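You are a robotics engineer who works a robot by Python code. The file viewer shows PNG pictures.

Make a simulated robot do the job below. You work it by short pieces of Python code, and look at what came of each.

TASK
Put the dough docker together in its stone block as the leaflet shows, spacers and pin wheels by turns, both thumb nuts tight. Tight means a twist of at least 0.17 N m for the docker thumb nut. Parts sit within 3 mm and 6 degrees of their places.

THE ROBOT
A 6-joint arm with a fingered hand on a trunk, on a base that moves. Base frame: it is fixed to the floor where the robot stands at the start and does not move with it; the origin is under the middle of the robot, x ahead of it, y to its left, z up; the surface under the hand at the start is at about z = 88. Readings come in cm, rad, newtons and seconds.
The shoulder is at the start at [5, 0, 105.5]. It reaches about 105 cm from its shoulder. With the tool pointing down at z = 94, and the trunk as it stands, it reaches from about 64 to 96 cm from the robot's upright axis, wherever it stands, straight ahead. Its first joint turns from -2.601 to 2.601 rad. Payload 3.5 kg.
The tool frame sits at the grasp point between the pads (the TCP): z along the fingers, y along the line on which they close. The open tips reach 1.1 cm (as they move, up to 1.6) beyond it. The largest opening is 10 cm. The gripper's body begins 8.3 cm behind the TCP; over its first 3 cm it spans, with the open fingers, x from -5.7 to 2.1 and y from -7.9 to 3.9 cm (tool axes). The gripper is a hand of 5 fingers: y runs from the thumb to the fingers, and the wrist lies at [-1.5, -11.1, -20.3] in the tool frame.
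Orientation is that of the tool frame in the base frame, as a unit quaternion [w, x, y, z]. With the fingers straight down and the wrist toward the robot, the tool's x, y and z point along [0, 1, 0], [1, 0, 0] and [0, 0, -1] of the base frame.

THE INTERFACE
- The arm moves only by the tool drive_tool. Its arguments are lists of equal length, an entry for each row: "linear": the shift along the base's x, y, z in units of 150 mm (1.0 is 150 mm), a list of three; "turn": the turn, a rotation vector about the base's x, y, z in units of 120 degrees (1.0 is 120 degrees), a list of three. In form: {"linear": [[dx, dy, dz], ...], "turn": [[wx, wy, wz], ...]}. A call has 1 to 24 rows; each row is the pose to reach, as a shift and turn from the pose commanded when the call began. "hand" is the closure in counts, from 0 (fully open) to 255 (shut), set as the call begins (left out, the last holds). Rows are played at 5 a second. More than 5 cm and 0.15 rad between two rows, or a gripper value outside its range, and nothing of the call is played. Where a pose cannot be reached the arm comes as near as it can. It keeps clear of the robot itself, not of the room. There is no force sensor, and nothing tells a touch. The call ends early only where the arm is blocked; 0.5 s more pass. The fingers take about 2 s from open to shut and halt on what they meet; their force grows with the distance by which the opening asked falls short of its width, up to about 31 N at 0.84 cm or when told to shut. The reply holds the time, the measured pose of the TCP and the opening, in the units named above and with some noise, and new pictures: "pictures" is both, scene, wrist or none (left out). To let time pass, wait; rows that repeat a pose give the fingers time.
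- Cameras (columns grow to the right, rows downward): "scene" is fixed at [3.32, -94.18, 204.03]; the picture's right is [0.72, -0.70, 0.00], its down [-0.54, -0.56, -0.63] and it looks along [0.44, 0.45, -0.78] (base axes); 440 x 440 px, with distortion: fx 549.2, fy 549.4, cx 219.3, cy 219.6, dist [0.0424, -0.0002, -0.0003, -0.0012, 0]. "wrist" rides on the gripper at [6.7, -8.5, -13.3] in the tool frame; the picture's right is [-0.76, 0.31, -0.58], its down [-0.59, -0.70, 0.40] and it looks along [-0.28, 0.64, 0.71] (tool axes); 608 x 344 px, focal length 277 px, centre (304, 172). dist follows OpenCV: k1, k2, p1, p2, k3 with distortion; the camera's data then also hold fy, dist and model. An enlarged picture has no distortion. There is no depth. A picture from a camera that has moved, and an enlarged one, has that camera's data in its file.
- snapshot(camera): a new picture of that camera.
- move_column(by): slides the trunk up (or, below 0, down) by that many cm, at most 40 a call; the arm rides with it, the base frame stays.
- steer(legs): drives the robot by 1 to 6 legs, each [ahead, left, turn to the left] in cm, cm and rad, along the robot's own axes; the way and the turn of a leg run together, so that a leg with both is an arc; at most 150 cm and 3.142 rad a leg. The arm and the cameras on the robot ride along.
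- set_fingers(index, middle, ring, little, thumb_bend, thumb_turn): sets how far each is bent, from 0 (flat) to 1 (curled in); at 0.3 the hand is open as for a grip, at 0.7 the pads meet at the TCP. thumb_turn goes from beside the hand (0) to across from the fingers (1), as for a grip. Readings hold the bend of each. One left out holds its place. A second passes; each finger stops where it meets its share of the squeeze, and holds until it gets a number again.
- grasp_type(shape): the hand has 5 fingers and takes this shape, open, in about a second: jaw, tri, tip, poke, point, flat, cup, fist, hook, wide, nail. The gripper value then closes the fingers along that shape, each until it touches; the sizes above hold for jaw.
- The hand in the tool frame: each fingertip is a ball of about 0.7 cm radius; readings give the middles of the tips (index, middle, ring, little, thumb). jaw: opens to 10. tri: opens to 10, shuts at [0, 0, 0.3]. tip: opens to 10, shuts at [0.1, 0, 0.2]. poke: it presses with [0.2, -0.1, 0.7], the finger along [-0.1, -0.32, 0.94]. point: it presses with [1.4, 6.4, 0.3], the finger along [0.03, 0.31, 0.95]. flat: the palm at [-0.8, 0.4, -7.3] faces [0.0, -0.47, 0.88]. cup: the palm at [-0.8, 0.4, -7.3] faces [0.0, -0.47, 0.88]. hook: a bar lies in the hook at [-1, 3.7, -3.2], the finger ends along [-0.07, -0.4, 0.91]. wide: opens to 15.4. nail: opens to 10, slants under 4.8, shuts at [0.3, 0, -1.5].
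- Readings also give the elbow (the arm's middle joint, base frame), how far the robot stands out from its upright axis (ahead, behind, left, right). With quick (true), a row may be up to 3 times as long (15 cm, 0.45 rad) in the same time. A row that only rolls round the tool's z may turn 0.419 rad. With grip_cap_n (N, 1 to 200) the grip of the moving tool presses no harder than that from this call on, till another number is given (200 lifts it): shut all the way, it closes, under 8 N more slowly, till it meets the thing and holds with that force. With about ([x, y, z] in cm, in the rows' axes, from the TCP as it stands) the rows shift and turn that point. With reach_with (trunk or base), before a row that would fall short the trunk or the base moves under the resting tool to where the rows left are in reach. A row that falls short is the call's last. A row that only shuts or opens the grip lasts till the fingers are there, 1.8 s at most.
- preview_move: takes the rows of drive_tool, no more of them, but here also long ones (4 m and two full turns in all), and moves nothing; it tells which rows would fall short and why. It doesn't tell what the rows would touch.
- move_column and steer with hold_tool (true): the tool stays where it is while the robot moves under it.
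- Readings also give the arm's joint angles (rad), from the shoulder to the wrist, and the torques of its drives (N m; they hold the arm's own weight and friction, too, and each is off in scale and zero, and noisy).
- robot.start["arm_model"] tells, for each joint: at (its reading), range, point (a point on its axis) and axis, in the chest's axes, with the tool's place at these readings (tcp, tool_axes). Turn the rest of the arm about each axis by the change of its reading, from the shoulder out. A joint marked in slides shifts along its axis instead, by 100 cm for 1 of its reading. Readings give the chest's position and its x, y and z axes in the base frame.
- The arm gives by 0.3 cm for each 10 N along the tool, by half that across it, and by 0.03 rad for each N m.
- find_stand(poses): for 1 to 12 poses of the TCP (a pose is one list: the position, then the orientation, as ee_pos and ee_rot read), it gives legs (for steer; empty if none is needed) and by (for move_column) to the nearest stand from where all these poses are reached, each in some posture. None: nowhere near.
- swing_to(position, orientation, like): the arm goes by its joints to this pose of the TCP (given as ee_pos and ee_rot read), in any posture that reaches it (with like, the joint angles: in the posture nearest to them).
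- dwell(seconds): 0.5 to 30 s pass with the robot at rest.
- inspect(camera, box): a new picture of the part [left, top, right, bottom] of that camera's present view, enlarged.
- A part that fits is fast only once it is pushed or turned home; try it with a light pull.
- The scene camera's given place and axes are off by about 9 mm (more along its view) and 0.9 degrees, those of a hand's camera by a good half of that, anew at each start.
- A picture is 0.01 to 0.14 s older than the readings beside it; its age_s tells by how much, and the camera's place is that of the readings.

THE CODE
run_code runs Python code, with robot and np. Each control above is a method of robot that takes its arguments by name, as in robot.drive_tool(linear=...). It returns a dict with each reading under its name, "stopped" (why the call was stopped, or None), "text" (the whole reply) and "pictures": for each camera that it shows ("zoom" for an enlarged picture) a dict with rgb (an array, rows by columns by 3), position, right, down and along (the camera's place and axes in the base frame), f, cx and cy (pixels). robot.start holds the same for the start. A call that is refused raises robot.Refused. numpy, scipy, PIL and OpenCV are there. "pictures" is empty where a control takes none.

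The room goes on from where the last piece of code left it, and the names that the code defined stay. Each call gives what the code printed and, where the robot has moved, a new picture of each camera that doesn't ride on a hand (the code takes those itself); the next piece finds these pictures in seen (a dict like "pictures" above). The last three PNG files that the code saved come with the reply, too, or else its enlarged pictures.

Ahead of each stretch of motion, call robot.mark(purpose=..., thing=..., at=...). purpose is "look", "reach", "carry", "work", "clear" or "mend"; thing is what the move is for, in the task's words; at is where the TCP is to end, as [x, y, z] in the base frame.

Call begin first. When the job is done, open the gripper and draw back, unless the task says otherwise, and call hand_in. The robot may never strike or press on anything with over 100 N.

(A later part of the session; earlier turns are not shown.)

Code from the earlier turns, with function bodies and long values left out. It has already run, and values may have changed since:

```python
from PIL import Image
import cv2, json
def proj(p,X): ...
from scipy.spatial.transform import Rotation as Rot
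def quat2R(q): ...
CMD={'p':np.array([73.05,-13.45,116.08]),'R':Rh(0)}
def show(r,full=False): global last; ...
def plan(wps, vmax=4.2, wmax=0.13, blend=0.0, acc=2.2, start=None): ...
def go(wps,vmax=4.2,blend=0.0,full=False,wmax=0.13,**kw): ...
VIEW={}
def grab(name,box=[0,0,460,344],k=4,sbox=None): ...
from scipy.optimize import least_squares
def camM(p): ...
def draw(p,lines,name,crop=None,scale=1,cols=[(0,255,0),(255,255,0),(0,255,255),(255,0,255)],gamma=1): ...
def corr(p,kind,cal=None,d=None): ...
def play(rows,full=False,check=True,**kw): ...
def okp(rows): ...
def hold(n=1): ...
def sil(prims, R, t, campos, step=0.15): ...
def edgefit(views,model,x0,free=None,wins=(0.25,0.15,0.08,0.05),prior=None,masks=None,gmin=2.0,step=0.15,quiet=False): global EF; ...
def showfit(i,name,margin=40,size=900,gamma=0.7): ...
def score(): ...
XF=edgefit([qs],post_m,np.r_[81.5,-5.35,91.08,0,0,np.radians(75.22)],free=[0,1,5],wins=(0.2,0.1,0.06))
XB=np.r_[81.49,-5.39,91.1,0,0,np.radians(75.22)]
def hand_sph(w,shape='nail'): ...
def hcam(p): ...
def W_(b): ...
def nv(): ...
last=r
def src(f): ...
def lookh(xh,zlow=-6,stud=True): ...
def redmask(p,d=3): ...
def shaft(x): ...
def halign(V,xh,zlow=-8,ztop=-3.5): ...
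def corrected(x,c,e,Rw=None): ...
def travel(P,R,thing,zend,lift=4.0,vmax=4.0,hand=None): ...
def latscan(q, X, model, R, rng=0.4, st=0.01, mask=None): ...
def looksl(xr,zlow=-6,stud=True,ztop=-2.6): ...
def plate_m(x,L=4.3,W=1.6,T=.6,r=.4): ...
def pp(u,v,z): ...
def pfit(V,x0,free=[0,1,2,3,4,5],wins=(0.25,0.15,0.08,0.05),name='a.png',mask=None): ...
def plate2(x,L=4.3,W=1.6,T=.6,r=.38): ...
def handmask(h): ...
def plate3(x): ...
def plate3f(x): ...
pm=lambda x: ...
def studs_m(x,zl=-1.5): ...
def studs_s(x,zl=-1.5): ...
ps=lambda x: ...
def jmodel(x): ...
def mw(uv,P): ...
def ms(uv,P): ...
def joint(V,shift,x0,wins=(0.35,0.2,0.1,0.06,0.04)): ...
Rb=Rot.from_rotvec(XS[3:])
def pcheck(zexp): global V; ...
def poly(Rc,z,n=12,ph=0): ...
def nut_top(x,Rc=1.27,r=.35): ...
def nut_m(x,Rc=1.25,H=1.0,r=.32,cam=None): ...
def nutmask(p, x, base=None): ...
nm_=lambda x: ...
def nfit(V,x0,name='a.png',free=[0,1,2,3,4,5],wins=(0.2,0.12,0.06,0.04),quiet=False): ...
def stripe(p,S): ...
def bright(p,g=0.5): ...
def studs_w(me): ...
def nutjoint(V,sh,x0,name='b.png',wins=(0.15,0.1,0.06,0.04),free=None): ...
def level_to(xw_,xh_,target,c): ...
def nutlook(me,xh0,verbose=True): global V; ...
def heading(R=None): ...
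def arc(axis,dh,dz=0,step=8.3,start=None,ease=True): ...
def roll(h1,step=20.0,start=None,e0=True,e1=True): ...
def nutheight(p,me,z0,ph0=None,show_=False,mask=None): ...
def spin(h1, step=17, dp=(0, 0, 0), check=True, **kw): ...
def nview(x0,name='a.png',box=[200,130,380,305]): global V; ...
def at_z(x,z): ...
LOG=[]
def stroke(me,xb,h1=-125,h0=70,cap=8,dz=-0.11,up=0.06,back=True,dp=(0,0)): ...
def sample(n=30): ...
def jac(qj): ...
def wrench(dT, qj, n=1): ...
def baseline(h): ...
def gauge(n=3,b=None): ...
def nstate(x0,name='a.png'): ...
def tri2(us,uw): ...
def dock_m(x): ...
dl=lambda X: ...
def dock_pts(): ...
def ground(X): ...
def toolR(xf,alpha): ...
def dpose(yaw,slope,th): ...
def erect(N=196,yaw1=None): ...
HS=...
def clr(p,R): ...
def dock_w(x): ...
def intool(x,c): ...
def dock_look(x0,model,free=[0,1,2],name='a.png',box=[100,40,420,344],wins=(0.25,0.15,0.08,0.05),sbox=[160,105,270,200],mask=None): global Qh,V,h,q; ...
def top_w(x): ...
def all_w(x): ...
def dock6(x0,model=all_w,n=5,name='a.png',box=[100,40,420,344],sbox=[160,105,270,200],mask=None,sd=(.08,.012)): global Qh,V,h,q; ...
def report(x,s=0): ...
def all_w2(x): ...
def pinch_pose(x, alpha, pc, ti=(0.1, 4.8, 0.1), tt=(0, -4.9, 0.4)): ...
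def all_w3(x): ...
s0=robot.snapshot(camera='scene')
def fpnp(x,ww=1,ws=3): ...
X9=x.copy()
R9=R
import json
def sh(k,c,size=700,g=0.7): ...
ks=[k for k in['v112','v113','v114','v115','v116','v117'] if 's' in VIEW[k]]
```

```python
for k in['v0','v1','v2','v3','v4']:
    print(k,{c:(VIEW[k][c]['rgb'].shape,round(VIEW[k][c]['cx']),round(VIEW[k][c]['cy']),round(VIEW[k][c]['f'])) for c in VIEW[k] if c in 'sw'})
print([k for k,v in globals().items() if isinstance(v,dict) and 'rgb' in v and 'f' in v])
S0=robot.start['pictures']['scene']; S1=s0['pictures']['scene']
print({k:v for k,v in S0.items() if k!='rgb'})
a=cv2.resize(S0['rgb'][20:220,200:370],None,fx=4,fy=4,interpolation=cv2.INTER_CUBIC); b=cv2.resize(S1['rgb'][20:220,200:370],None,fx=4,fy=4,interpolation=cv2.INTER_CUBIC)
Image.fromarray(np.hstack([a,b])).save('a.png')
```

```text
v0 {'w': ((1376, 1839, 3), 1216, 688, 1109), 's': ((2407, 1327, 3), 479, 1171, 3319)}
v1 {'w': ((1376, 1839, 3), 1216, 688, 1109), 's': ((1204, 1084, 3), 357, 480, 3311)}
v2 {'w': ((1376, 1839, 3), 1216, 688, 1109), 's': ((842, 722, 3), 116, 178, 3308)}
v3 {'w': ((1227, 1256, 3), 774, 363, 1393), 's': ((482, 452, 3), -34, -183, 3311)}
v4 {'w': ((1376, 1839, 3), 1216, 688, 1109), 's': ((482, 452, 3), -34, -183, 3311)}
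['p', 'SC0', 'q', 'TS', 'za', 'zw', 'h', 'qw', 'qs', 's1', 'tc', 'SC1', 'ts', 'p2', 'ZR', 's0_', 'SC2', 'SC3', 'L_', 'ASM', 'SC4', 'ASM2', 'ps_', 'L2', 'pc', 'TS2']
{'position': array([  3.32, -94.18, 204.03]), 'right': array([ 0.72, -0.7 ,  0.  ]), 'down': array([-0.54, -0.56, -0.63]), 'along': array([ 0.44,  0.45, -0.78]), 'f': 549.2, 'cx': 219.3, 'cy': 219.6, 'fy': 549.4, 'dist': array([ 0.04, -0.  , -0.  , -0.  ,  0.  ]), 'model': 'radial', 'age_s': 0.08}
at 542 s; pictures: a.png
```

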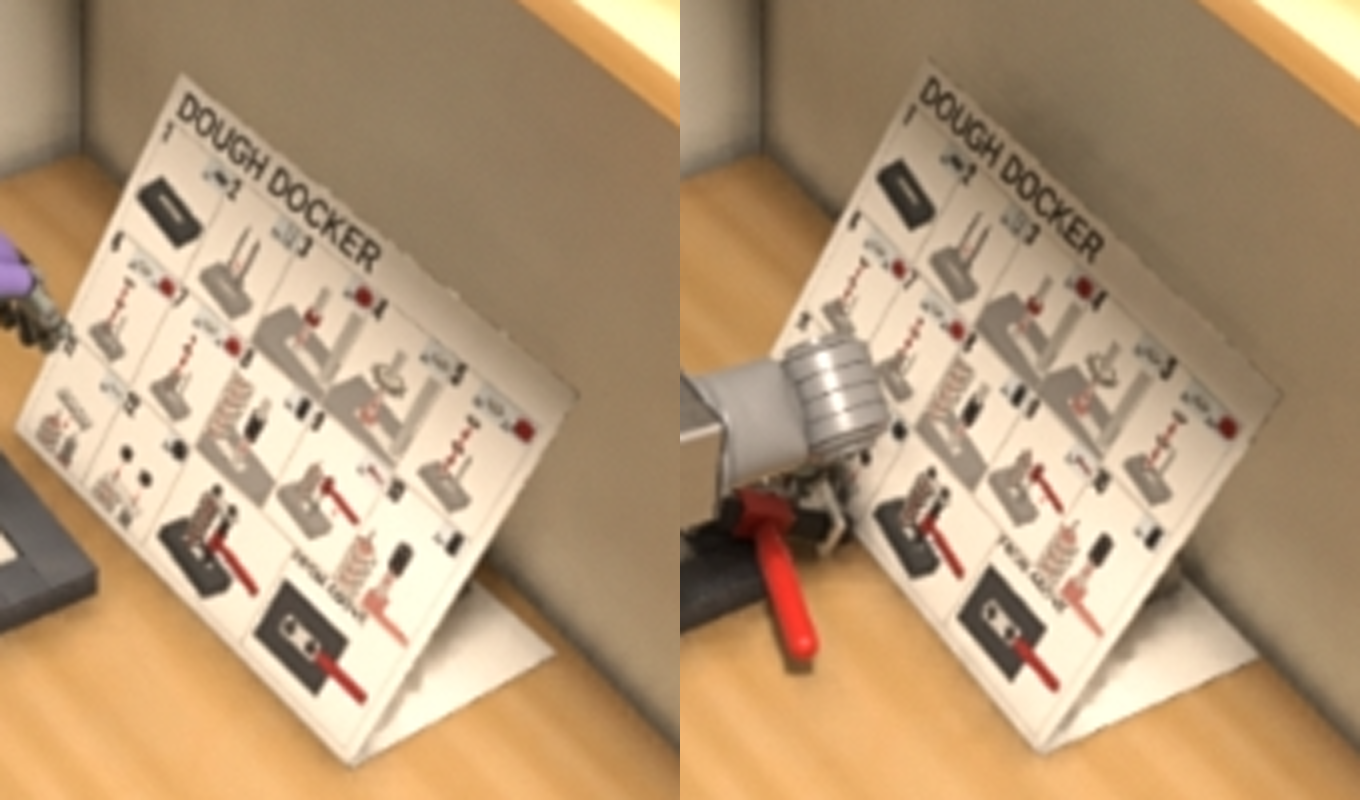

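```python
SCc=corr(S0,'s'); K=np.array([[549.2,0,219.3],[0,549.4,219.6],[0,0,1]]); DK=np.array([0.0424,-0.0002,-0.0003,-0.0012,0])
def und(u): 
    u=(np.array(u,float)+.5)/4-.5+[200,20]; n=cv2.undistortPoints(u.reshape(-1,1,2),K,DK).reshape(-1,2); return n*549.2+[219.3,219.6]
U0=und([(181,72),(579,392),(353,767),(14,433),(555,652)]); U1=und([(249,57),(603,390),(362,754),(578,653)])
def leafpts(c,yaw,W,H,lean,F):
    e=np.array([np.cos(yaw),np.sin(yaw),0]); b=np.array([np.sin(yaw),-np.cos(yaw),0]); u=np.cos(lean)*np.array([0,0,1.])+np.sin(lean)*b; o=np.r_[c,88.2]
    return np.array([o+e*W/2+u*H,o-e*W/2+u*H,o-e*W/2,o+e*W/2,o-e*W/2+b*F])
def fl(z): return np.r_[(proj(SCc,leafpts(z[:2],z[2],*z[6:]))-U0).ravel(),(proj(SCc,leafpts(z[3:5],z[5],*z[6:])[[0,1,2,4]])-U1).ravel()]
s_=least_squares(fl,[89,-19,1.39,92,-19,1.3,42,30,0.4,17]); z=s_.x; print(z.round(2),np.degrees(z[[2,5,8]]),s_.fun.round(1))
LF0=z[[0,1,2,6,7,8,9]].copy(); LF1=z[3:].copy()
A0=leafpts(z[:2],z[2],*z[6:]); A1=leafpts(z[3:5],z[5],*z[6:]); print(A0.round(1),A1.round(1),np.linalg.norm(A1-A0,axis=1).round(1))
print('centre of base',np.linalg.norm(z[3:5]-z[:2]),'centre of sheet',np.linalg.norm(A1[:4].mean(0)-A0[:4].mean(0)))
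```

```text
[ 89.32 -18.22   1.39  92.76 -18.28   1.29  41.9   30.25   0.52  18.89] [79.7  74.09 29.67] [-0.2  0.5  0.2 -0.3 -0.3 -0.   0.4 -0.1 -0.   0.1 -0.3 -0.2  0.3  0.  -0.3 -0.4  0.3  0.5]
[[107.8  -0.3 114.5]
 [100.3 -41.5 114.5]
 [ 85.6 -38.8  88.2]
 [ 93.1   2.4  88.2]
 [104.2 -42.2  88.2]] [[112.9  -2.2 114.5]
 [101.4 -42.5 114.5]
 [ 87.  -38.4  88.2]
 [ 98.5   1.9  88.2]
 [105.2 -43.6  88.2]] [5.5 1.5 1.5 5.5 1.7]
centre of base 3.4417078116263187 centre of sheet 3.3654382116837813
at 542 s; pictures: none, as the robot has not moved
```

```python
AM=robot.start['arm_model']
def sdbox(P,c,hw): d=np.abs(P-c)-hw; return np.linalg.norm(np.maximum(d,0),axis=-1)+np.minimum(d.max(-1),0)
def sdcyl(P,c,r,hl,ax=2):
    d=P-c; a=np.abs(d[...,ax])-hl; rr=np.linalg.norm(np.delete(d,ax,-1),axis=-1)-r; D=np.stack([a,rr],-1); return np.linalg.norm(np.maximum(D,0),axis=-1)+np.minimum(D.max(-1),0)
def dock_sd(X,t,R):
    P=R.inv().apply(X-t); o=dict(base=sdbox(P,[0,0,-.3],[4.3,1.6,.3]),top=sdbox(P,[0,0,11],[4.3,1.6,.3]),slv=sdcyl(P,np.array([-2.7,0,5.2]),1.24,5.2),hub=sdbox(P,[-2.7,0,5.2],[1.25,1.25,2]),
      whl=sdcyl(P,np.array([2.7,0,5.2]),2.7,4.3),hdl=sdcyl(P,np.array([-11.6,0,5.2]),1.1,5.0,0),nut=sdcyl(P,np.array([-2.7,0,12.0]),1.25,.72),stud=sdcyl(P,np.array([2.7,0,11.9]),.35,.6))
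    return o
def env_sd(X,LF=None):
    LF=LF1 if LF is None else LF; yaw,W,H,lean,F=LF[2:]; e=np.array([np.cos(yaw),np.sin(yaw),0]); b=np.array([np.sin(yaw),-np.cos(yaw),0]); u=np.cos(lean)*np.array([0,0,1.])+np.sin(lean)*b; n=np.cross(e,u); D=X-np.r_[LF[:2],88.2]
    return dict(table=X[...,2]-88.05,block=sdbox(Rb.inv().apply(X-XB[:3]),[0,0,-1.55],[8.5,5.85,1.55]),leaf=sdbox(np.stack([D@e,D@u,D@n],-1),[0,H/2,0],[W/2,H/2,.1]))
BODY=[(x_,y_,z_,1.2) for x_ in(-4.6,-2,1.2) for y_,z_ in[(2.8,-7.0),(2.7,-10.5),(-3,-9),(-6.5,-10.5)]]+[(0,-6.0,-4.5,1.4),(0.5,-5.8,-7.5,1.9),(6.7,-8.5,-13.3,2.4),(-1.5,-5,-13,3.8),(-1.5,-8,-16.2,4.2),(-1.5,-11.1,-20.3,5.6)]
def hs(w,shape):
    h_=w/2; yt=h_+.7; yp=min(5.6,3.3+0.42*h_); S=[]
    F=[(.6,.2),(-1.1,.4),(-2.7,0),(-4.3,-1.5)] if shape=='jaw' else [(.87,.3),(-.87,.4)]
    for x_,z_ in F: S+=[(x_,yt,z_,.7),(x_,(2*yt+yp)/3+.1,z_-1.5,.75),(x_,yp,min(z_,0)-3.4,.95)]
    if shape!='jaw': S+=[(-2.4,-1.7,-4.1,.85),(-2.7,.5,-3.3,.85),(-3,2.6,-3.3,1),(-3.3,-1.7,-4.9,.85),(-4,.3,-4.1,.85),(-4.6,2.2,-4.1,1)]
    S+=[(0,-h_-.8,.3,.8),(0.5,-min(5.9,h_+2.3),-1.7,1.1),(-.5,-min(5.9,h_+2.3),-1.7,1.1)]
    return np.array(S+BODY)
def clr(p_,R_,w,shape,dk=None,LF=None):
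    S=hs(w,shape); X=p_+R_.apply(S[:,:3]); o=env_sd(X,LF)
    if dk is not None: o.update(dock_sd(X,*dk))
    return {k:round(float((v-S[:,3]).min()),1) for k,v in o.items()}
def minclr(rows,w,shape,dk=None):
    C=[clr(p_,R_,w,shape,dk) for p_,R_ in rows]; return {k:min(c[k] for c in C) for k in C[0]}
def frameR(y,z): y=np.array(y,float); z=np.array(z,float); z/=np.linalg.norm(z); y-=z*(y@z); y/=np.linalg.norm(y); return Rot.from_matrix(np.c_[np.cross(y,z),y,z])
G1p=np.array([-7.6,-0.15,5.2]); G1R=frameR([0,0,1],[0,-1,0])
pg=X9[:3]+R9.apply(G1p); Rg=R9*G1R; print(pg,heading(Rg))
for w in(5,2.2): print(w,clr(pg,Rg,w,'jaw',(X9[:3],R9)))
ppre=pg+np.array([0.6,-0.4,6.0]); print(clr(ppre,Rg,10,'jaw',(X9[:3],R9)))
up=CMD['p']-CMD['R'].apply([0,0,1])*5.0
rows=plan([(up,None,2.0),(up+[-2.5,-1.5,1.5],Rot.from_rotvec((Rg*CMD['R'].inv()).as_rotvec()*0.25)*CMD['R']),(ppre,Rg)],blend=1.0)
print(len(rows),okp(rows)); 
for r_ in rows: print(r_[0].round(1),clr(*r_,0,'tri',(X9[:3],R9)))
```

```text
[ 84.32 -14.86  92.06] -30.966443629769344
5 {'table': 1.6, 'block': 1.2, 'leaf': 4.8, 'base': 1.7, 'top': 2.4, 'slv': 2.3, 'hub': 2.6, 'whl': 6.1, 'hdl': 1.4, 'nut': 3.2, 'stud': 9.0}
2.2 {'table': 2.2, 'block': 0.3, 'leaf': 5.3, 'base': 2.2, 'top': 2.7, 'slv': 2.3, 'hub': 2.3, 'whl': 6.1, 'hdl': 0.0, 'nut': 3.8, 'stud': 9.2}
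{'table': 6.6, 'block': 6.0, 'leaf': 5.7, 'base': 4.4, 'top': 4.2, 'slv': 4.9, 'hub': 4.7, 'whl': 7.6, 'hdl': 4.7, 'nut': 5.3, 'stud': 10.2}
16 (True, 'every row is in reach\nfingertips at the last pose, as now bent (base frame): [[84.7, -14.7, 98.6], [84.7, -16.4, 102.0], [83.8, -17.3, 102.6], [83.5, -18.3, 103.1], [85.1, -16.0, 98.1]]')
[ 91.8 -11.4  94. ] {'table': 4.7, 'block': 4.9, 'leaf': 2.7, 'base': 6.6, 'top': 1.5, 'slv': 1.2, 'hub': 1.5, 'whl': 0.3, 'hdl': 4.0, 'nut': 2.4, 'stud': 3.7}
[ 91.5 -11.3  95.9] {'table': 6.7, 'block': 5.9, 'leaf': 3.9, 'base': 6.5, 'top': 3.5, 'slv': 2.8, 'hub': 2.7, 'whl': 1.7, 'hdl': 5.0, 'nut': 4.3, 'stud': 5.5}
[ 91.2 -11.4  97.3] {'table': 8.1, 'block': 6.7, 'leaf': 4.8, 'base': 6.6, 'top': 4.9, 'slv': 3.9, 'hub': 3.8, 'whl': 2.8, 'hdl': 5.8, 'nut': 5.6, 'stud': 6.9}
[ 90.4 -11.9  97.8] {'table': 8.6, 'block': 6.8, 'leaf': 5.3, 'base': 6.3, 'top': 5.3, 'slv': 4.1, 'hub': 3.9, 'whl': 3.4, 'hdl': 5.7, 'nut': 6.1, 'stud': 7.6}
[ 89.6 -12.3  98.3] {'table': 9.1, 'block': 6.8, 'leaf': 5.8, 'base': 6.1, 'top': 5.9, 'slv': 4.3, 'hub': 4.2, 'whl': 4.1, 'hdl': 5.4, 'nut': 6.5, 'stud': 8.5}
[ 88.8 -12.8  98.7] {'table': 9.6, 'block': 7.0, 'leaf': 6.4, 'base': 6.0, 'top': 6.4, 'slv': 4.5, 'hub': 4.5, 'whl': 4.8, 'hdl': 5.3, 'nut': 7.0, 'stud': 9.5}
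[ 88.4 -13.1  98.7] {'table': 9.5, 'block': 6.9, 'leaf': 6.6, 'base': 5.8, 'top': 6.4, 'slv': 4.4, 'hub': 4.4, 'whl': 5.0, 'hdl': 5.0, 'nut': 7.1, 'stud': 9.8}
[ 88.  -13.4  98.6] {'table': 9.4, 'block': 6.7, 'leaf': 6.8, 'base': 5.6, 'top': 6.3, 'slv': 4.3, 'hub': 4.3, 'whl': 5.2, 'hdl': 4.7, 'nut': 7.1, 'stud': 10.0}
[ 87.5 -13.6  98.5] {'table': 9.2, 'block': 6.6, 'leaf': 7.1, 'base': 5.3, 'top': 6.4, 'slv': 4.3, 'hub': 4.2, 'whl': 5.4, 'hdl': 4.5, 'nut': 7.2, 'stud': 10.2}
[ 87.1 -13.9  98.5] {'table': 9.1, 'block': 6.5, 'leaf': 7.4, 'base': 5.1, 'top': 6.4, 'slv': 4.2, 'hub': 4.1, 'whl': 5.7, 'hdl': 4.4, 'nut': 7.4, 'stud': 10.4}
[ 86.7 -14.1  98.4] {'table': 9.0, 'block': 6.3, 'leaf': 7.7, 'base': 5.0, 'top': 6.6, 'slv': 4.2, 'hub': 4.0, 'whl': 5.9, 'hdl': 4.2, 'nut': 7.6, 'stud': 10.6}
[ 86.3 -14.4  98.3] {'table': 8.9, 'block': 6.1, 'leaf': 7.8, 'base': 4.9, 'top': 6.8, 'slv': 4.3, 'hub': 3.9, 'whl': 6.2, 'hdl': 4.1, 'nut': 7.9, 'stud': 10.9}
[ 85.9 -14.7  98.2] {'table': 8.8, 'block': 5.9, 'leaf': 7.9, 'base': 4.8, 'top': 7.0, 'slv': 4.3, 'hub': 3.9, 'whl': 6.5, 'hdl': 3.9, 'nut': 7.9, 'stud': 11.2}
[ 85.4 -14.9  98.2] {'table': 8.7, 'block': 5.8, 'leaf': 8.0, 'base': 4.7, 'top': 7.1, 'slv': 4.5, 'hub': 4.0, 'whl': 6.9, 'hdl': 3.7, 'nut': 8.1, 'stud': 11.5}
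[ 85.1 -15.2  98.1] {'table': 8.7, 'block': 5.7, 'leaf': 8.0, 'base': 4.7, 'top': 7.2, 'slv': 4.6, 'hub': 4.1, 'whl': 7.2, 'hdl': 3.6, 'nut': 8.2, 'stud': 11.8}
[ 84.9 -15.3  98.1] {'table': 8.6, 'block': 5.7, 'leaf': 8.1, 'base': 4.7, 'top': 7.2, 'slv': 4.7, 'hub': 4.2, 'whl': 7.3, 'hdl': 3.5, 'nut': 8.3, 'stud': 11.9}
at 544 s; pictures: scene
```

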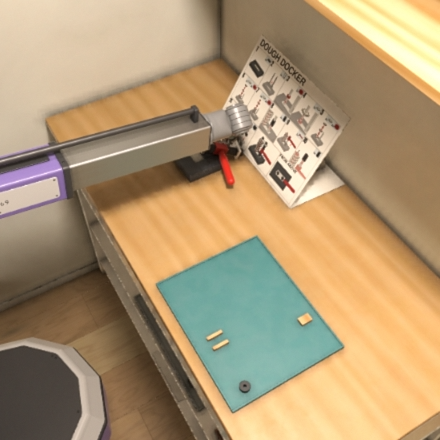

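```python
def about(t,R,pd,Rn): return t+R.apply(pd)-Rn.apply(pd),Rn
def ypr(R): e=R.as_euler('ZYX',degrees=True); return np.array([e[0],-e[1],90-e[2]])
print(ypr(R9))
t1,R1=about(X9[:3],R9,[2.7,-2.61,2.8],dpose(58.5,0,0)); t1[2]+=0.05
t2,R2=about(t1,R1,[2.7,-2.61,1.2],dpose(-12,0,0)); t3,R3=about(t2,R2,[2.7,-2.61,1.2],dpose(-12,8.6,0))
def blk(X): return Rb.inv().apply(X-XB[:3])
for t_,R_ in[(t1,R1),(t2,R2),(t3,R3)]:
    print(t_.round(1),'wheel1,6, plate corners, handle in block axes',blk(t_+R_.apply([[2.7,-2.61,1.2],[2.7,-2.61,9.2],[4.3,-1.6,11.3],[-4.3,-1.6,11.3],[-4.3,-1.6,-.6],[4.3,-1.6,-.6],[-7.5,-1.1,5.2]])).round(1).tolist())
def G2(a): u=np.array([0,np.cos(np.radians(a)),np.sin(np.radians(a))]); R=frameR([1,0,0],-u); return np.array([0,0,10.9])-R.apply([0,0,.35]),R
G2p,G2R=G2(70)
seq=[(ppre,Rg),(pg,Rg)]+[(t_+R_.apply(G1p),R_*G1R) for t_,R_ in[(t1,R1),(t2,R2),(t3,R3)]]
seq+=[(seq[-1][0]+[0,0,7],seq[-1][1])]
p2_,R2_=t3+R3.apply(G2p),R3*G2R; seq+=[(p2_-R2_.apply([0,0,5]),R2_),(p2_,R2_)]
print(clr(p2_,R2_,10,'tri',(t3,R3)))
t4,R4=about(t3,R3,[0,-1.6,-.6],dpose(-12,0,45)); t5,R5=about(t3,R3,[0,-1.6,-.6],dpose(-12,0,90)); t6,R6=XF[:3]+[0,0,2],dpose(30,0,90); t7,R7=XF[:3],dpose(75.2,0,90)
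seq+=[(t_+R_.apply(G2p),R_*G2R) for t_,R_ in[(t4,R4),(t5,R5),(t6,R6),(t7,R7)]]
print(okp(seq))
print(clr(*seq[-1],10,'tri',(t7,R7)))
```

```text
[ 58.46   1.28 -24.34]
[83.2 -5.2 93.7] wheel1,6, plate corners, handle in block axes [[2.8, -3.5, -0.0], [0.6, -11.2, -0.0], [1.5, -13.7, 1.0], [-6.7, -11.2, 1.0], [-3.3, 0.2, 1.0], [4.9, -2.3, 1.0], [-8.1, -4.5, 1.5]]
[83.2 -1.8 93.7] wheel1,6, plate corners, handle in block axes [[2.8, -3.5, -0.0], [-5.1, -3.9, -0.0], [-7.2, -5.6, 1.0], [-7.6, 2.9, 1.0], [4.3, 3.6, 1.0], [4.7, -5.0, 1.0], [-1.7, 6.5, 1.5]]
[82.9 -1.7 93.3] wheel1,6, plate corners, handle in block axes [[2.8, -3.5, -0.0], [-5.1, -3.9, -0.0], [-7.2, -5.5, 1.2], [-7.6, 3.0, -0.1], [4.3, 3.6, -0.1], [4.7, -4.9, 1.2], [-1.7, 6.6, -0.0]]
{'table': 1.8, 'block': 0.5, 'leaf': 8.3, 'base': 10.0, 'top': 0.7, 'slv': 1.1, 'hub': 3.4, 'whl': 0.5, 'hdl': 3.9, 'nut': 0.9, 'stud': 1.9}
(True, 'every row is in reach\nfingertips at the last pose, as now bent (base frame): [[80.8, -5.7, 102.5], [80.6, -6.4, 106.2], [81.5, -7.1, 107.1], [82.3, -7.2, 108.0], [81.9, -4.9, 102.7]]')
{'table': 13.0, 'block': 9.9, 'leaf': 18.0, 'base': 10.0, 'top': 0.7, 'slv': 1.1, 'hub': 3.4, 'whl': 0.5, 'hdl': 3.9, 'nut': 0.9, 'stud': 1.9}
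at 546 s; pictures: scene
```

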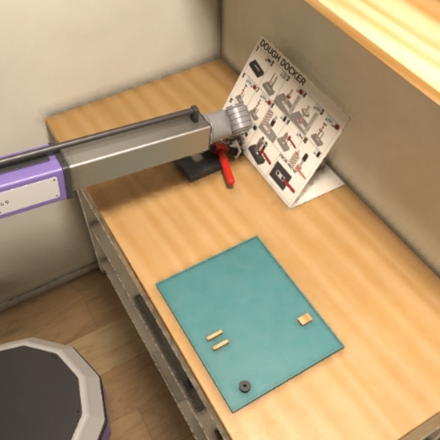

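```python
robot.mark(purpose='mend',thing='handle of the fallen docker',at=[float(v) for v in pg])
play(rows,hand=235,grip_cap_n=30)
show(robot.grasp_type(shape='jaw'))
V=grab(nv(),box=[30,0,460,344],k=4,sbox=[175,120,275,205]); q=bright(corr(V['w'],'w'),0.7); h=hcam(V['w']); Qh=Rot.from_matrix(camM(q)@camM(h).T); TS3=corr(V['s'],'s')
def wire(t,R):
    L=[]
    for c,hw in[([0,0,-.3],[4.3,1.6,.3]),([0,0,11],[4.3,1.6,.3]),([-2.7,0,5.2],[1.25,1.25,2])]:
        B=np.array([[-1,-1,-1],[1,-1,-1],[1,1,-1],[-1,1,-1],[-1,-1,-1],[-1,-1,1],[1,-1,1],[1,-1,-1],[1,-1,1],[1,1,1],[1,1,-1],[1,1,1],[-1,1,1],[-1,1,-1],[-1,1,1],[-1,-1,1]])*hw+c; L.append(t+R.apply(B))
    a=np.linspace(0,2*np.pi,30)
    for x_ in(-7.6,-15.5): L.append(t+R.apply(np.c_[0*a+x_,1.1*np.cos(a),5.2+1.1*np.sin(a)]))
    return L
draw(q,wire(X9[:3],R9),'a.png',scale=0.7); draw(TS3,wire(X9[:3],R9),'b.png',scale=1.7)
```

```text
t 549.5 pos [84.74, -15.19, 98.02] err [-0.18  0.07 -0.04] rot(deg) [-1.12  0.18 -0.3 ] w 0.75 stopped None
t 550.4 pos [84.75, -15.18, 98.01] err [-0.17  0.08 -0.05] rot(deg) [-1.31  0.05 -0.18] w 9.7 stopped None
at 550 s; pictures: scene, a.png, b.png
```

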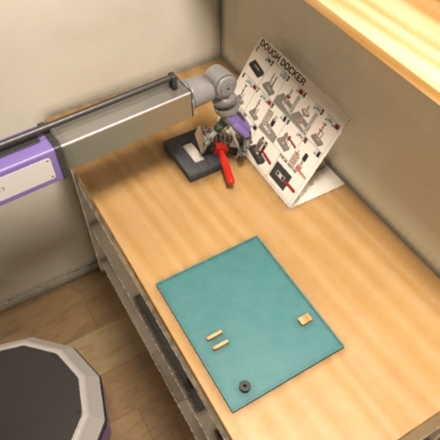

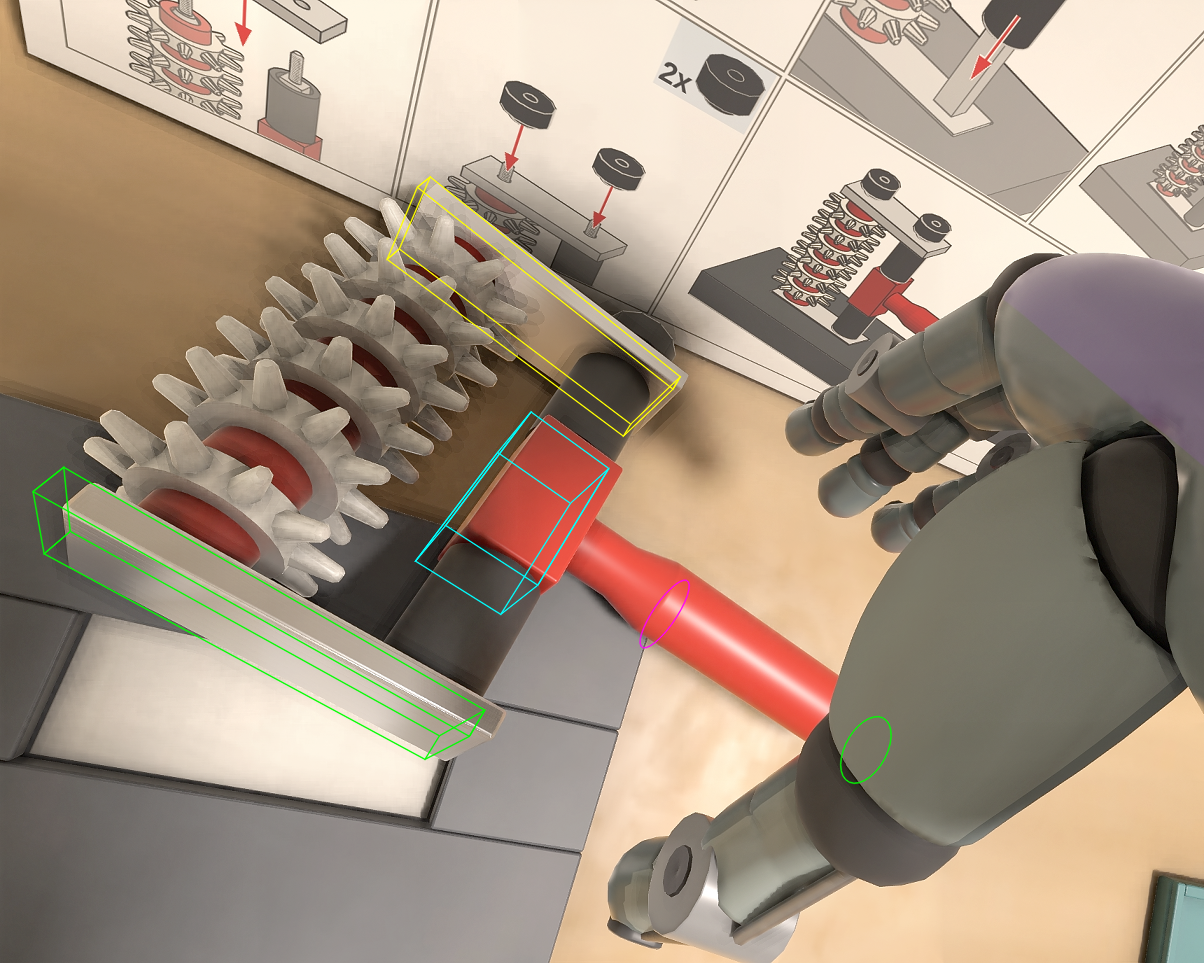

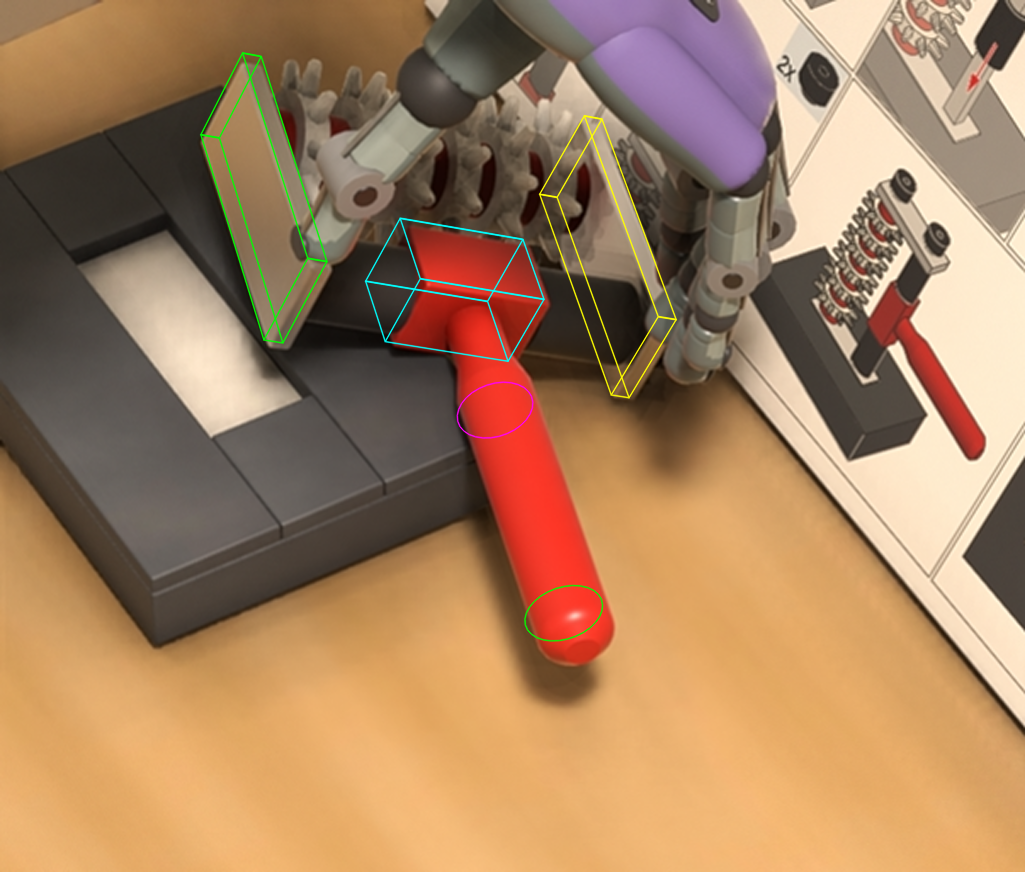

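```python
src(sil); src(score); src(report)
I3=Rot.identity()
def vismask(p,x0,hand=None,extra=None):
    R=Rot.from_rotvec(x0[3:6]); c=R.inv().apply(np.array(p['position'])-x0[:3])
    def m(uv,P):
        d=c-P; L=np.linalg.norm(d,axis=1)[:,None]; d=d/L; s=np.r_[np.arange(0.5,8,0.2),np.arange(8,30,0.5)]; X=P[:,None]+d[:,None]*s[None,:,None]; valid=s[None,:]<L-3; Xf=X.reshape(-1,3)
        o=dock_sd(Xf,np.zeros(3),I3); D=np.min([v for k,v in o.items()],0).reshape(X.shape[:2]); ok=~((D<-0.03)&valid).any(1)
        Xw=x0[:3]+R.apply(Xf); ok&=~((env_sd(Xw)['block'].reshape(X.shape[:2])<-0.05)&valid).any(1)
        if hand is not None:
            S=hs(*hand); C=CMD['p']+CMD['R'].apply(S[:,:3]); Pw_=x0[:3]+R.apply(P); dw=R.apply(d)
            for ci,ri,si in zip(C,S[:,3],S):
                if si[2]<-12 and np.linalg.norm(np.array(p['position'])-CMD['p'])<30: continue
                t=np.clip(((ci-Pw_)*dw).sum(1),0,L[:,0]); ok&=np.linalg.norm(Pw_+dw*t[:,None]-ci,axis=1)>ri+0.35
        if extra: ok&=extra(uv,P)
        return ok
    return m
def dockfull(x): return [('box',[0,0,-.3],[4.3,1.6,.3],.04),('box',[0,0,11.0],[4.3,1.6,.3],.04)]
def pnp(x0,sets):
    def f(x):
        R=Rot.from_rotvec(x[3:6]); return np.concatenate([((proj(p,x[:3]+R.apply(np.array([a for a,b in L],float)))-((np.array([b for a,b in L],float)+.5)/sc-.5))*w_).ravel() for p,sc,w_,L in sets])
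    s_=least_squares(f,x0,loss='soft_l1'); print('rms',np.sqrt((s_.fun**2).mean()).round(2),'max',abs(s_.fun).max().round(1)); return s_.x
def dr(x): R=Rot.from_rotvec(x[3:6]); print(x[:3].round(2),'yaw,slope,th',ypr(R).round(1),'handle',(x[:3]+R.apply([-7.6,0,5.2])).round(2),'top',(x[:3]+R.apply([0,0,11])).round(2))
Lw=[((4.3,1.6,0),(90,482)),((4.3,1.6,-.6),(64,506)),((-4.3,1.6,0),(505,710)),((-4.3,1.6,-.6),(494,735)),((-4.3,-1.6,-.6),(445,760)),((4.3,-1.6,-.6),(68,560)),((-4.3,1.6,11.3),(688,376)),((-4.3,1.6,10.7),(681,387)),((-4.3,-1.6,10.7),(634,442)),((4.3,1.6,11.3),(440,184)),((4.3,1.6,10.7),(428,196))]
xa=pnp(X9,[(q,0.7,.25,Lw)]); dr(X9); dr(xa)
xb=edgefit([q,TS3],dockfull,xa,wins=(0.15,0.1,0.06),step=0.08,gmin=0.8,masks=[vismask(q,xa,(10,'jaw')),vismask(TS3,xa,(10,'jaw'))]); dr(xb)
showfit(0,'a.png',size=1000,margin=80,gamma=1); showfit(1,'b.png',size=800,margin=40)
```

```text
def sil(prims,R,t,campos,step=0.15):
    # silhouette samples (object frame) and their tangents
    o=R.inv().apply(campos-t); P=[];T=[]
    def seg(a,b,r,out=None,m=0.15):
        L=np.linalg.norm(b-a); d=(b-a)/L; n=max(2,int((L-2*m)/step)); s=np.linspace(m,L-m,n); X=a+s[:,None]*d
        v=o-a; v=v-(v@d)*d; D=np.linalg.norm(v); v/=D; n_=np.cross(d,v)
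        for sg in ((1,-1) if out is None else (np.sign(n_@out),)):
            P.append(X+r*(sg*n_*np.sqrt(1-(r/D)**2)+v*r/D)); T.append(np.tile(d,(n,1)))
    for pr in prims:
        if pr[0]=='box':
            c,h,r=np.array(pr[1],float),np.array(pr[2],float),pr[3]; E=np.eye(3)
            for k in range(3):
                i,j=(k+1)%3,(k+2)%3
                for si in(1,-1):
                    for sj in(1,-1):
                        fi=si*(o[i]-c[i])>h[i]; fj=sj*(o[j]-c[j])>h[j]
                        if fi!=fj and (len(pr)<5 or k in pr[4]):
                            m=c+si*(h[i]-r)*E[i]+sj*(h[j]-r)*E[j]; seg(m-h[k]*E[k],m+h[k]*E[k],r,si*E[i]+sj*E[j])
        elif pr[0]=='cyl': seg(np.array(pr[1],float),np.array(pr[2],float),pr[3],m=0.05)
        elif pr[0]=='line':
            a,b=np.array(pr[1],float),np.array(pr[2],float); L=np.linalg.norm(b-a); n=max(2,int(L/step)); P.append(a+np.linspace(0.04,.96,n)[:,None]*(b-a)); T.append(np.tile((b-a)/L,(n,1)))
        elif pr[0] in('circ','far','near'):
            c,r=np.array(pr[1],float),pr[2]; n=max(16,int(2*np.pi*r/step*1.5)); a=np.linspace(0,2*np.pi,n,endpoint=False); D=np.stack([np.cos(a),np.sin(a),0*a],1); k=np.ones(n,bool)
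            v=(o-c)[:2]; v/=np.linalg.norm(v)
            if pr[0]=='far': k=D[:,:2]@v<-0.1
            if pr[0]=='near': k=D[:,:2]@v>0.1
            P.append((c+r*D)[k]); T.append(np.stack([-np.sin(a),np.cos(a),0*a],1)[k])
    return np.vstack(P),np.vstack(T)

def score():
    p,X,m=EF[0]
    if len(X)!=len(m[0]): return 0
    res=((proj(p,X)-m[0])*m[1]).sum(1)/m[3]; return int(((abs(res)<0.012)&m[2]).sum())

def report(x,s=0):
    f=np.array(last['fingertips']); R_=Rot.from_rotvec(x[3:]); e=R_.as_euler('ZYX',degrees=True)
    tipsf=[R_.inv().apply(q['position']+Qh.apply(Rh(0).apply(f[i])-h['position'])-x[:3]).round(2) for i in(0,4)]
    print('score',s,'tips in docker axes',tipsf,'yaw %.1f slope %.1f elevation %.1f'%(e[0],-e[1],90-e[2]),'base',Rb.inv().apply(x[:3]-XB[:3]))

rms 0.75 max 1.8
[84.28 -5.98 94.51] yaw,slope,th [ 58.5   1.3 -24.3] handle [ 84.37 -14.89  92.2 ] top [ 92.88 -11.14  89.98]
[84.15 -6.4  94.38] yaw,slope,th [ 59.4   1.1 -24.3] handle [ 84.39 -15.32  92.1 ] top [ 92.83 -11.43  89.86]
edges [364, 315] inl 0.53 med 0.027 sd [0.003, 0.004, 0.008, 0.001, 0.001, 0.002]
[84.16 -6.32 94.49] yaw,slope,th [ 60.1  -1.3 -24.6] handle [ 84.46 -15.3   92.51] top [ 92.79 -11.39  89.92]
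at 550 s; pictures: a.png, b.png
```

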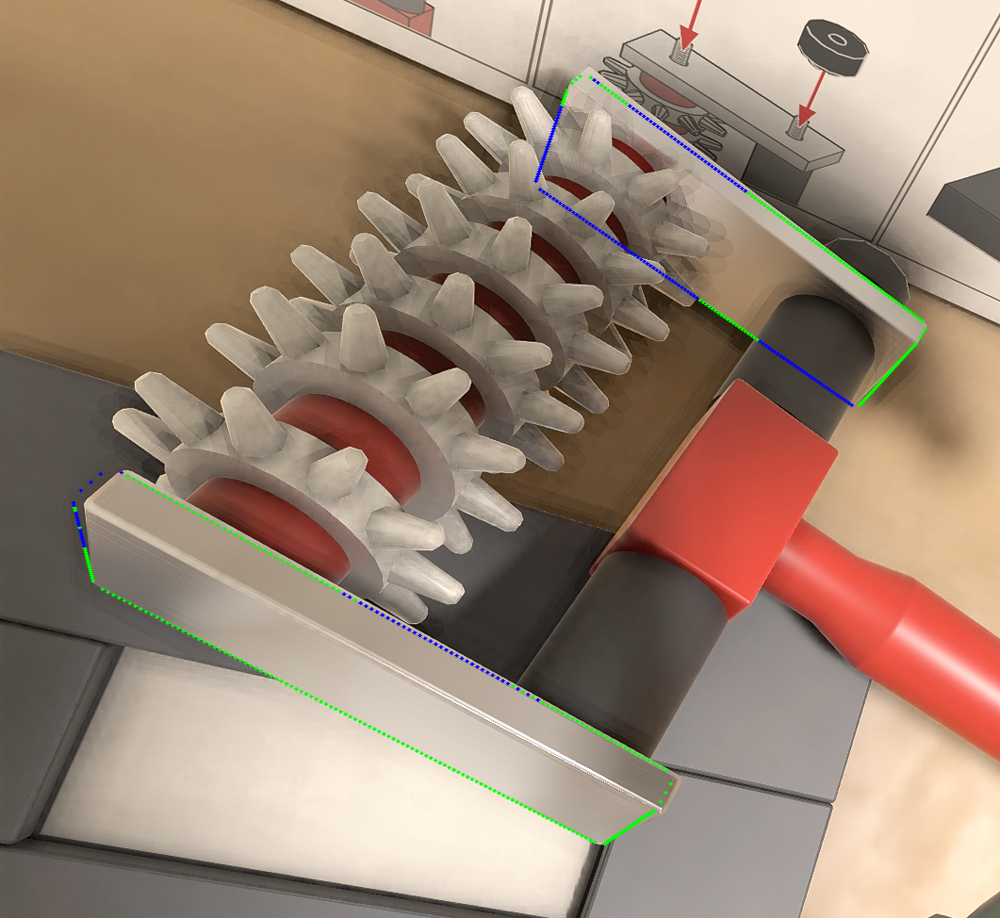

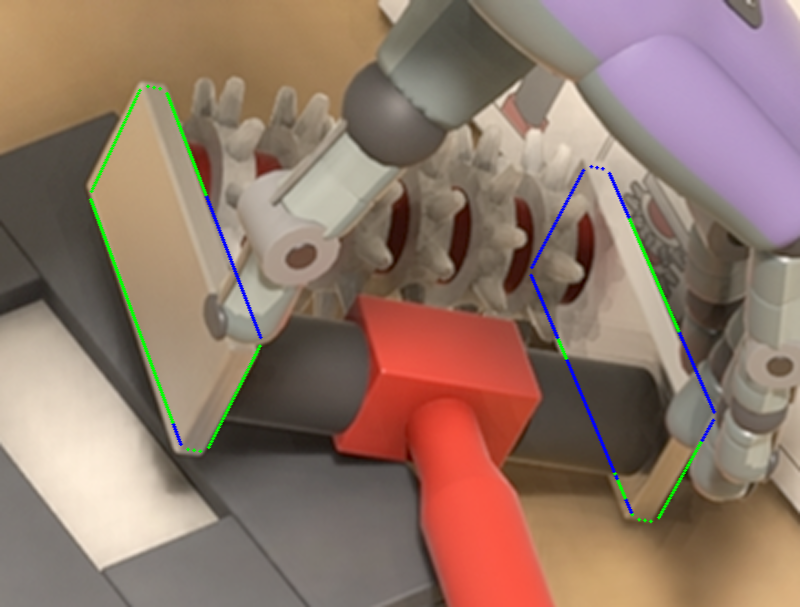

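```python
def hdl_m(x): return [('cyl',[-7.3,0,5.2],[-15.2,0,5.2],1.1)]
xh=edgefit([q,TS3],hdl_m,xa,wins=(0.3,0.15,0.08),step=0.1,gmin=1.5,prior=lambda y:np.r_[(y[:3]-xa[:3])/0.5,(y[3:]-xa[3:])/0.05],masks=[vismask(q,xa,(10,'jaw')),vismask(TS3,xa,(10,'jaw'))]); dr(xh)
Rhd=Rot.from_rotvec(xh[3:]); ax=Rhd.apply([1,0,0]); c=xh[:3]+Rhd.apply([-7.6,0,5.2]); Ra=Rot.from_rotvec(xa[3:]); print(Ra.inv().apply(c-xa[:3]),Ra.inv().apply(ax))
XDK=xa.copy(); RDK=Ra
Rg=Rot.align_vectors([ax],[Ra.apply([1,0,0])])[0]*Ra*G1R
pg=c+Rg.apply([0.1,0,-0.05])+[0.1,-0.05,0]; print(pg,heading(Rg),clr(pg,Rg,4.5,'jaw',(xa[:3],Ra)),clr(pg,Rg,2.2,'jaw',(xa[:3],Ra)))
robot.mark(purpose='mend',thing='handle of the fallen docker',at=[float(v) for v in pg])
go([(pg+[0.3,-0.2,2.5],Rg,1.0),(pg,Rg,1.0)],blend=0.5,hand=140)
def look(box=[30,0,460,344],sbox=[160,115,270,205],gam=0.7):
    global V,q,h,Qh,TS3
    V=grab(nv(),box=box,k=4,sbox=sbox); q=bright(corr(V['w'],'w'),gam); h=hcam(V['w']); Qh=Rot.from_matrix(camM(q)@camM(h).T); TS3=corr(V['s'],'s')
    draw(q,[],'a.png',scale=0.7); draw(TS3,[],'b.png',scale=1.5); print(last['fingertips'])
look()
```

```text
edges [106, 156] inl 0.77 med 0.004 sd [0.321, 0.523, 0.12, 0.014, 0.009, 0.013]
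[84.51 -6.61 94.16] yaw,slope,th [ 58.7   2.2 -29.2] handle [ 84.49 -15.37  91.33] top [ 92.82 -11.42  88.79]
[-7.61 -0.65  5.62] [1.   0.02 0.  ]
[ 84.66 -15.35  91.38] -30.31338555278021 {'table': 1.0, 'block': 0.5, 'leaf': 4.1, 'base': 1.9, 'top': 2.1, 'slv': 2.1, 'hub': 2.6, 'whl': 6.0, 'hdl': 0.8, 'nut': 2.9, 'stud': 8.8} {'table': 1.5, 'block': -0.0, 'leaf': 4.6, 'base': 2.5, 'top': 2.3, 'slv': 2.1, 'hub': 2.1, 'whl': 6.0, 'hdl': -0.3, 'nut': 3.3, 'stud': 9.0}
t 552.4 pos [84.44, -15.41, 91.29] err [-0.22 -0.06 -0.09] rot(deg) [-1.18  0.42 -0.37] w 4.28 stopped None
[[0.64, 2.85, 0.39], [-1.16, 2.88, 0.37], [-2.7, 3.03, 0.03], [-4.2, 3.19, -1.12], [0.04, -2.85, 0.32]]
at 552 s; pictures: scene, a.png, b.png
```

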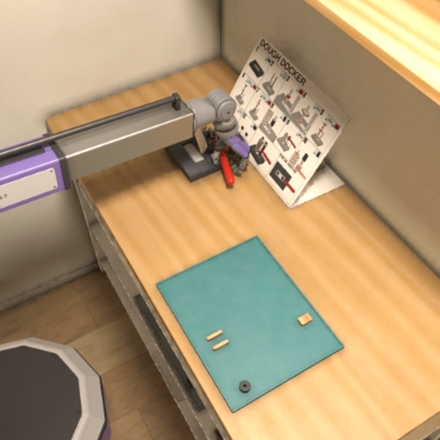

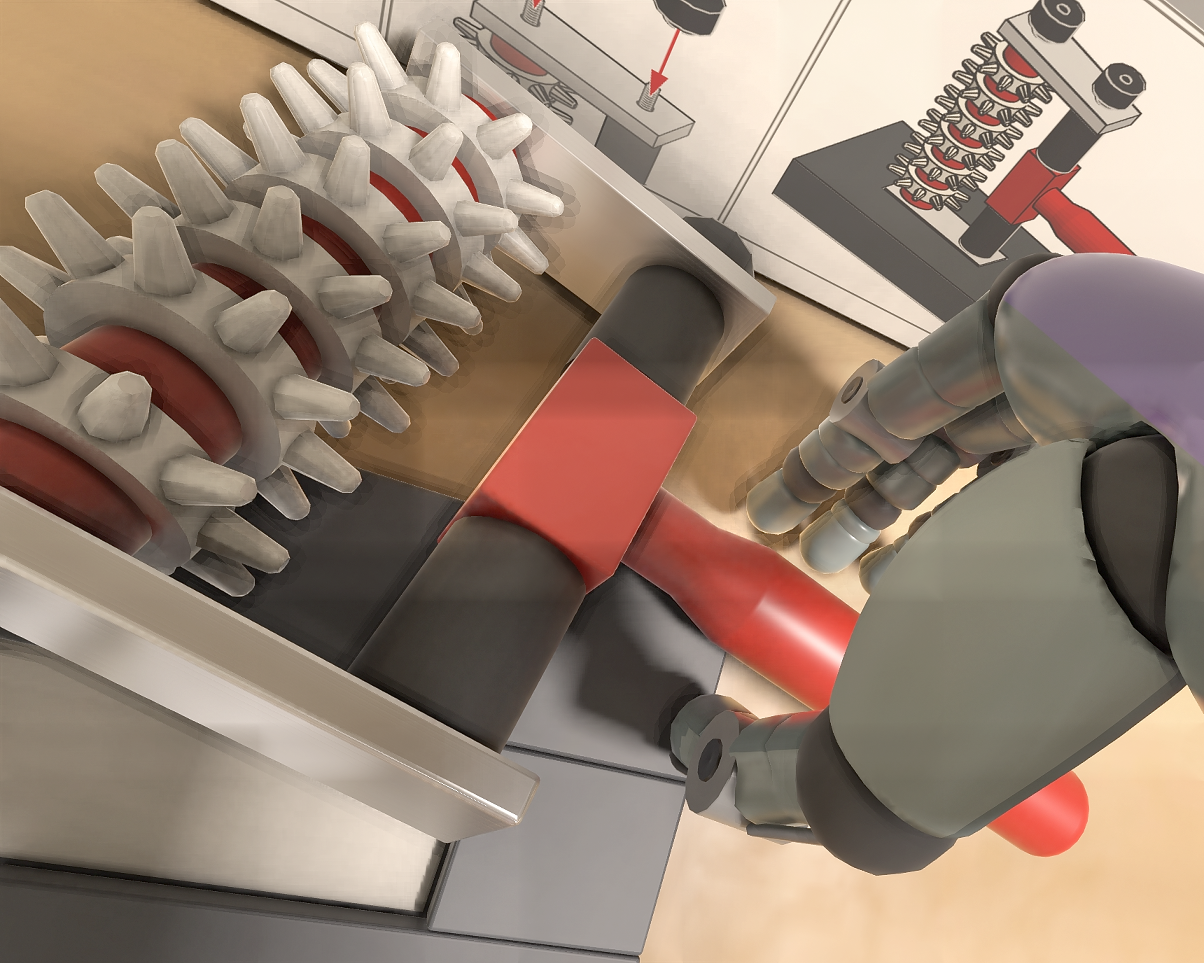

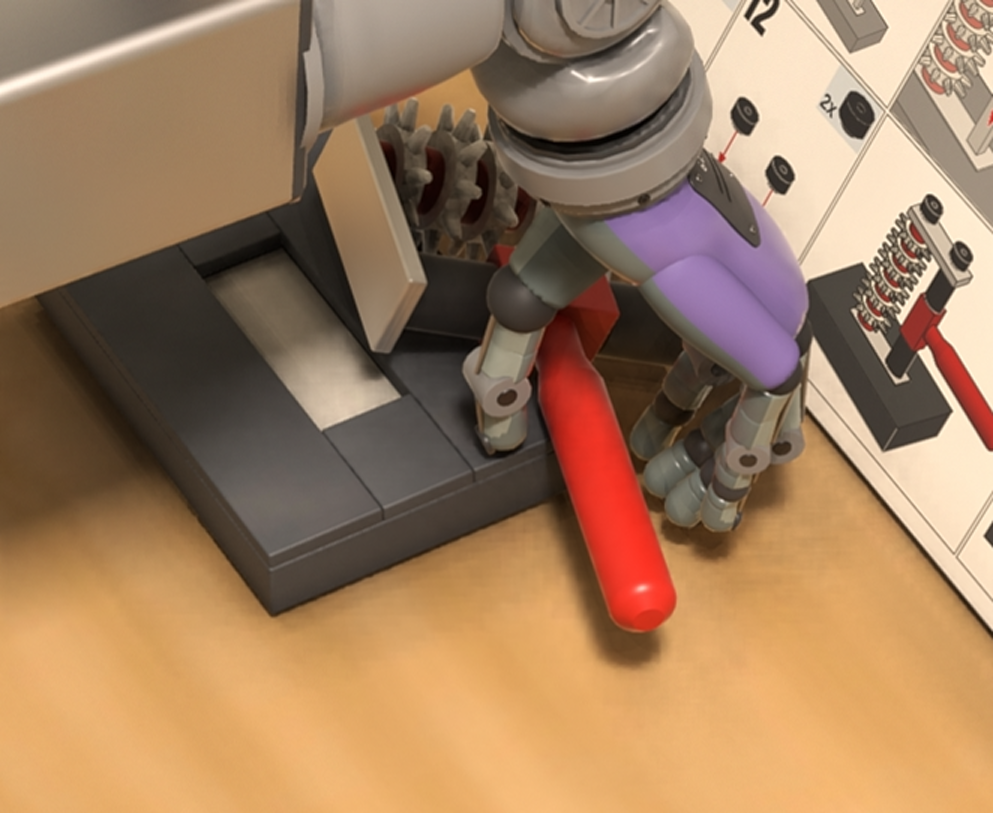

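```python
def hfit(x0,views,zfix=None):
    def pr(y):
        R=Rot.from_rotvec(y[3:6]); R0=Rot.from_rotvec(x0[3:6]); c=y[:3]+R.apply([-7.6,0,5.2]); d=R0.inv().apply(c-x0[:3])-[-7.6,0,5.2]; w=R0.inv().apply((R*R0.inv()).as_rotvec())
        return np.r_[d/[0.02,0.3,0.3],w/[0.001,0.05,0.05],[] if zfix is None else [(c[2]-zfix)/0.003]]
    x=edgefit(views,hdl_m,x0,wins=(0.3,0.15,0.08),step=0.1,gmin=1.5,prior=pr,masks=[vismask(v,x0,(4.5,'jaw')) for v in views]); dr(x); return x
xh=hfit(xa,[q,TS3],92.17); showfit(0,'a.png',size=800,margin=150,gamma=1); showfit(1,'b.png',size=700,margin=60)
Rhd=Rot.from_rotvec(xh[3:]); c=xh[:3]+Rhd.apply([-7.6,0,5.2]); Rm=quat2R(last['ee_rot']); print('handle in tool',Rm.inv().apply(c-last['ee_pos']),Rm.inv().apply(Rhd.apply([1,0,0])))
```

```text
edges [41, 156] inl 0.85 med 0.004 sd [0.152, 0.102, 0.322, 0.014, 0.011, 0.043]
[83.99 -6.64 94.96] yaw,slope,th [ 59.6   7.1 -24.3] handle [ 84.39 -15.32  91.89] top [ 92.92 -11.23  90.47]
handle in tool [ 0.07 -0.33 -0.51] [ 0.99 -0.06 -0.09]
at 552 s; pictures: a.png, b.png
```

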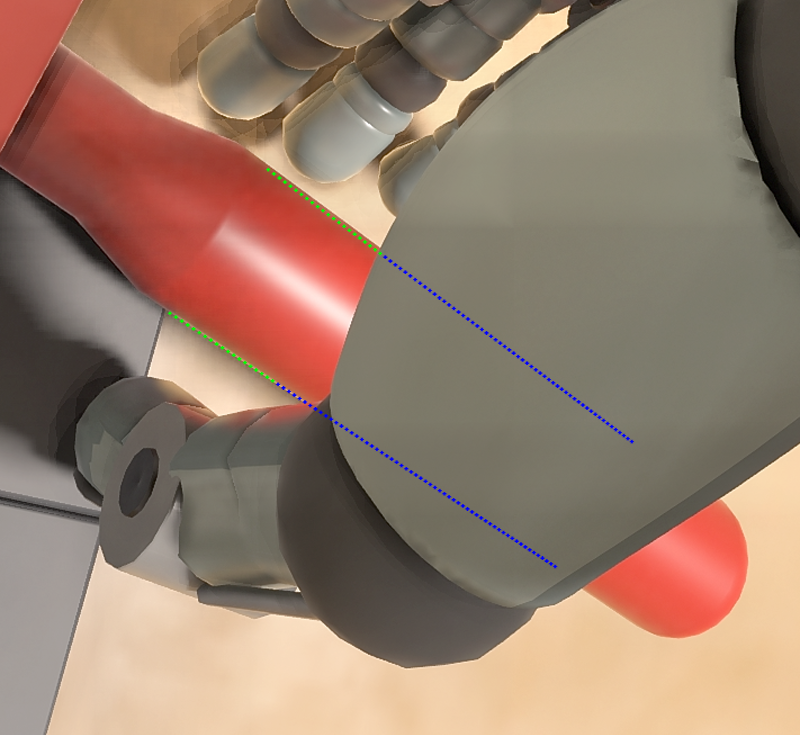

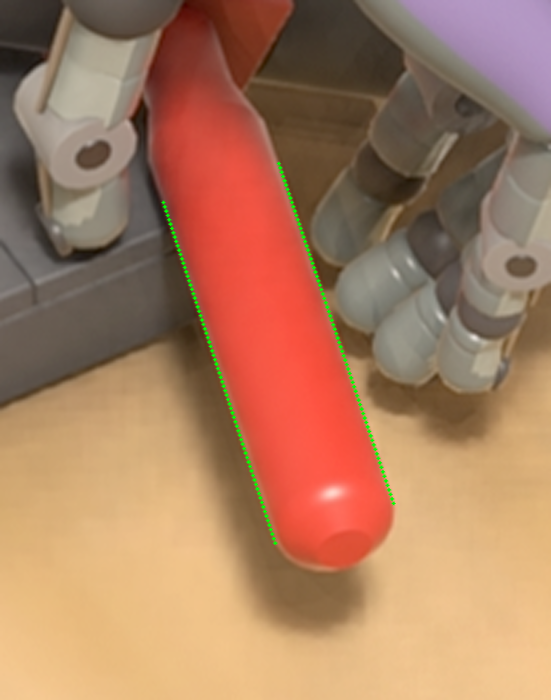

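```python
pg=CMD['p']+CMD['R'].apply([-0.3,-0.33,-0.65]); print(pg)
robot.mark(purpose='mend',thing='handle of the fallen docker',at=[float(v) for v in pg])
play([(pg,CMD['R'])]*2,hand=165)
play(hold(1),hand=255,grip_cap_n=30)
look(); print(last['joint torques'],last['bend'])
```

```text
[ 84.46 -15.61  92.09]
t 553.2 pos [84.38, -15.63, 92.11] err [-0.08 -0.02  0.02] rot(deg) [-1.18  0.42 -0.37] w 3.38 stopped None
t 554.8 pos [84.34, -15.6, 92.1] err [-0.12  0.01  0.01] rot(deg) [-1.17  0.4  -0.27] w 1.8 stopped None
[[0.44, 1.44, 0.31], [-1.01, 1.32, 0.36], [-2.8, 1.54, 0.08], [-4.33, 1.18, -1.13], [0.03, -1.66, 0.23]]
[-0.09, 20.09, -0.46, -1.58, 0.42, 0.49, 0.03] [0.66, 0.65, 0.64, 0.68, 0.63, 1.0]
at 555 s; pictures: scene, a.png, b.png
```

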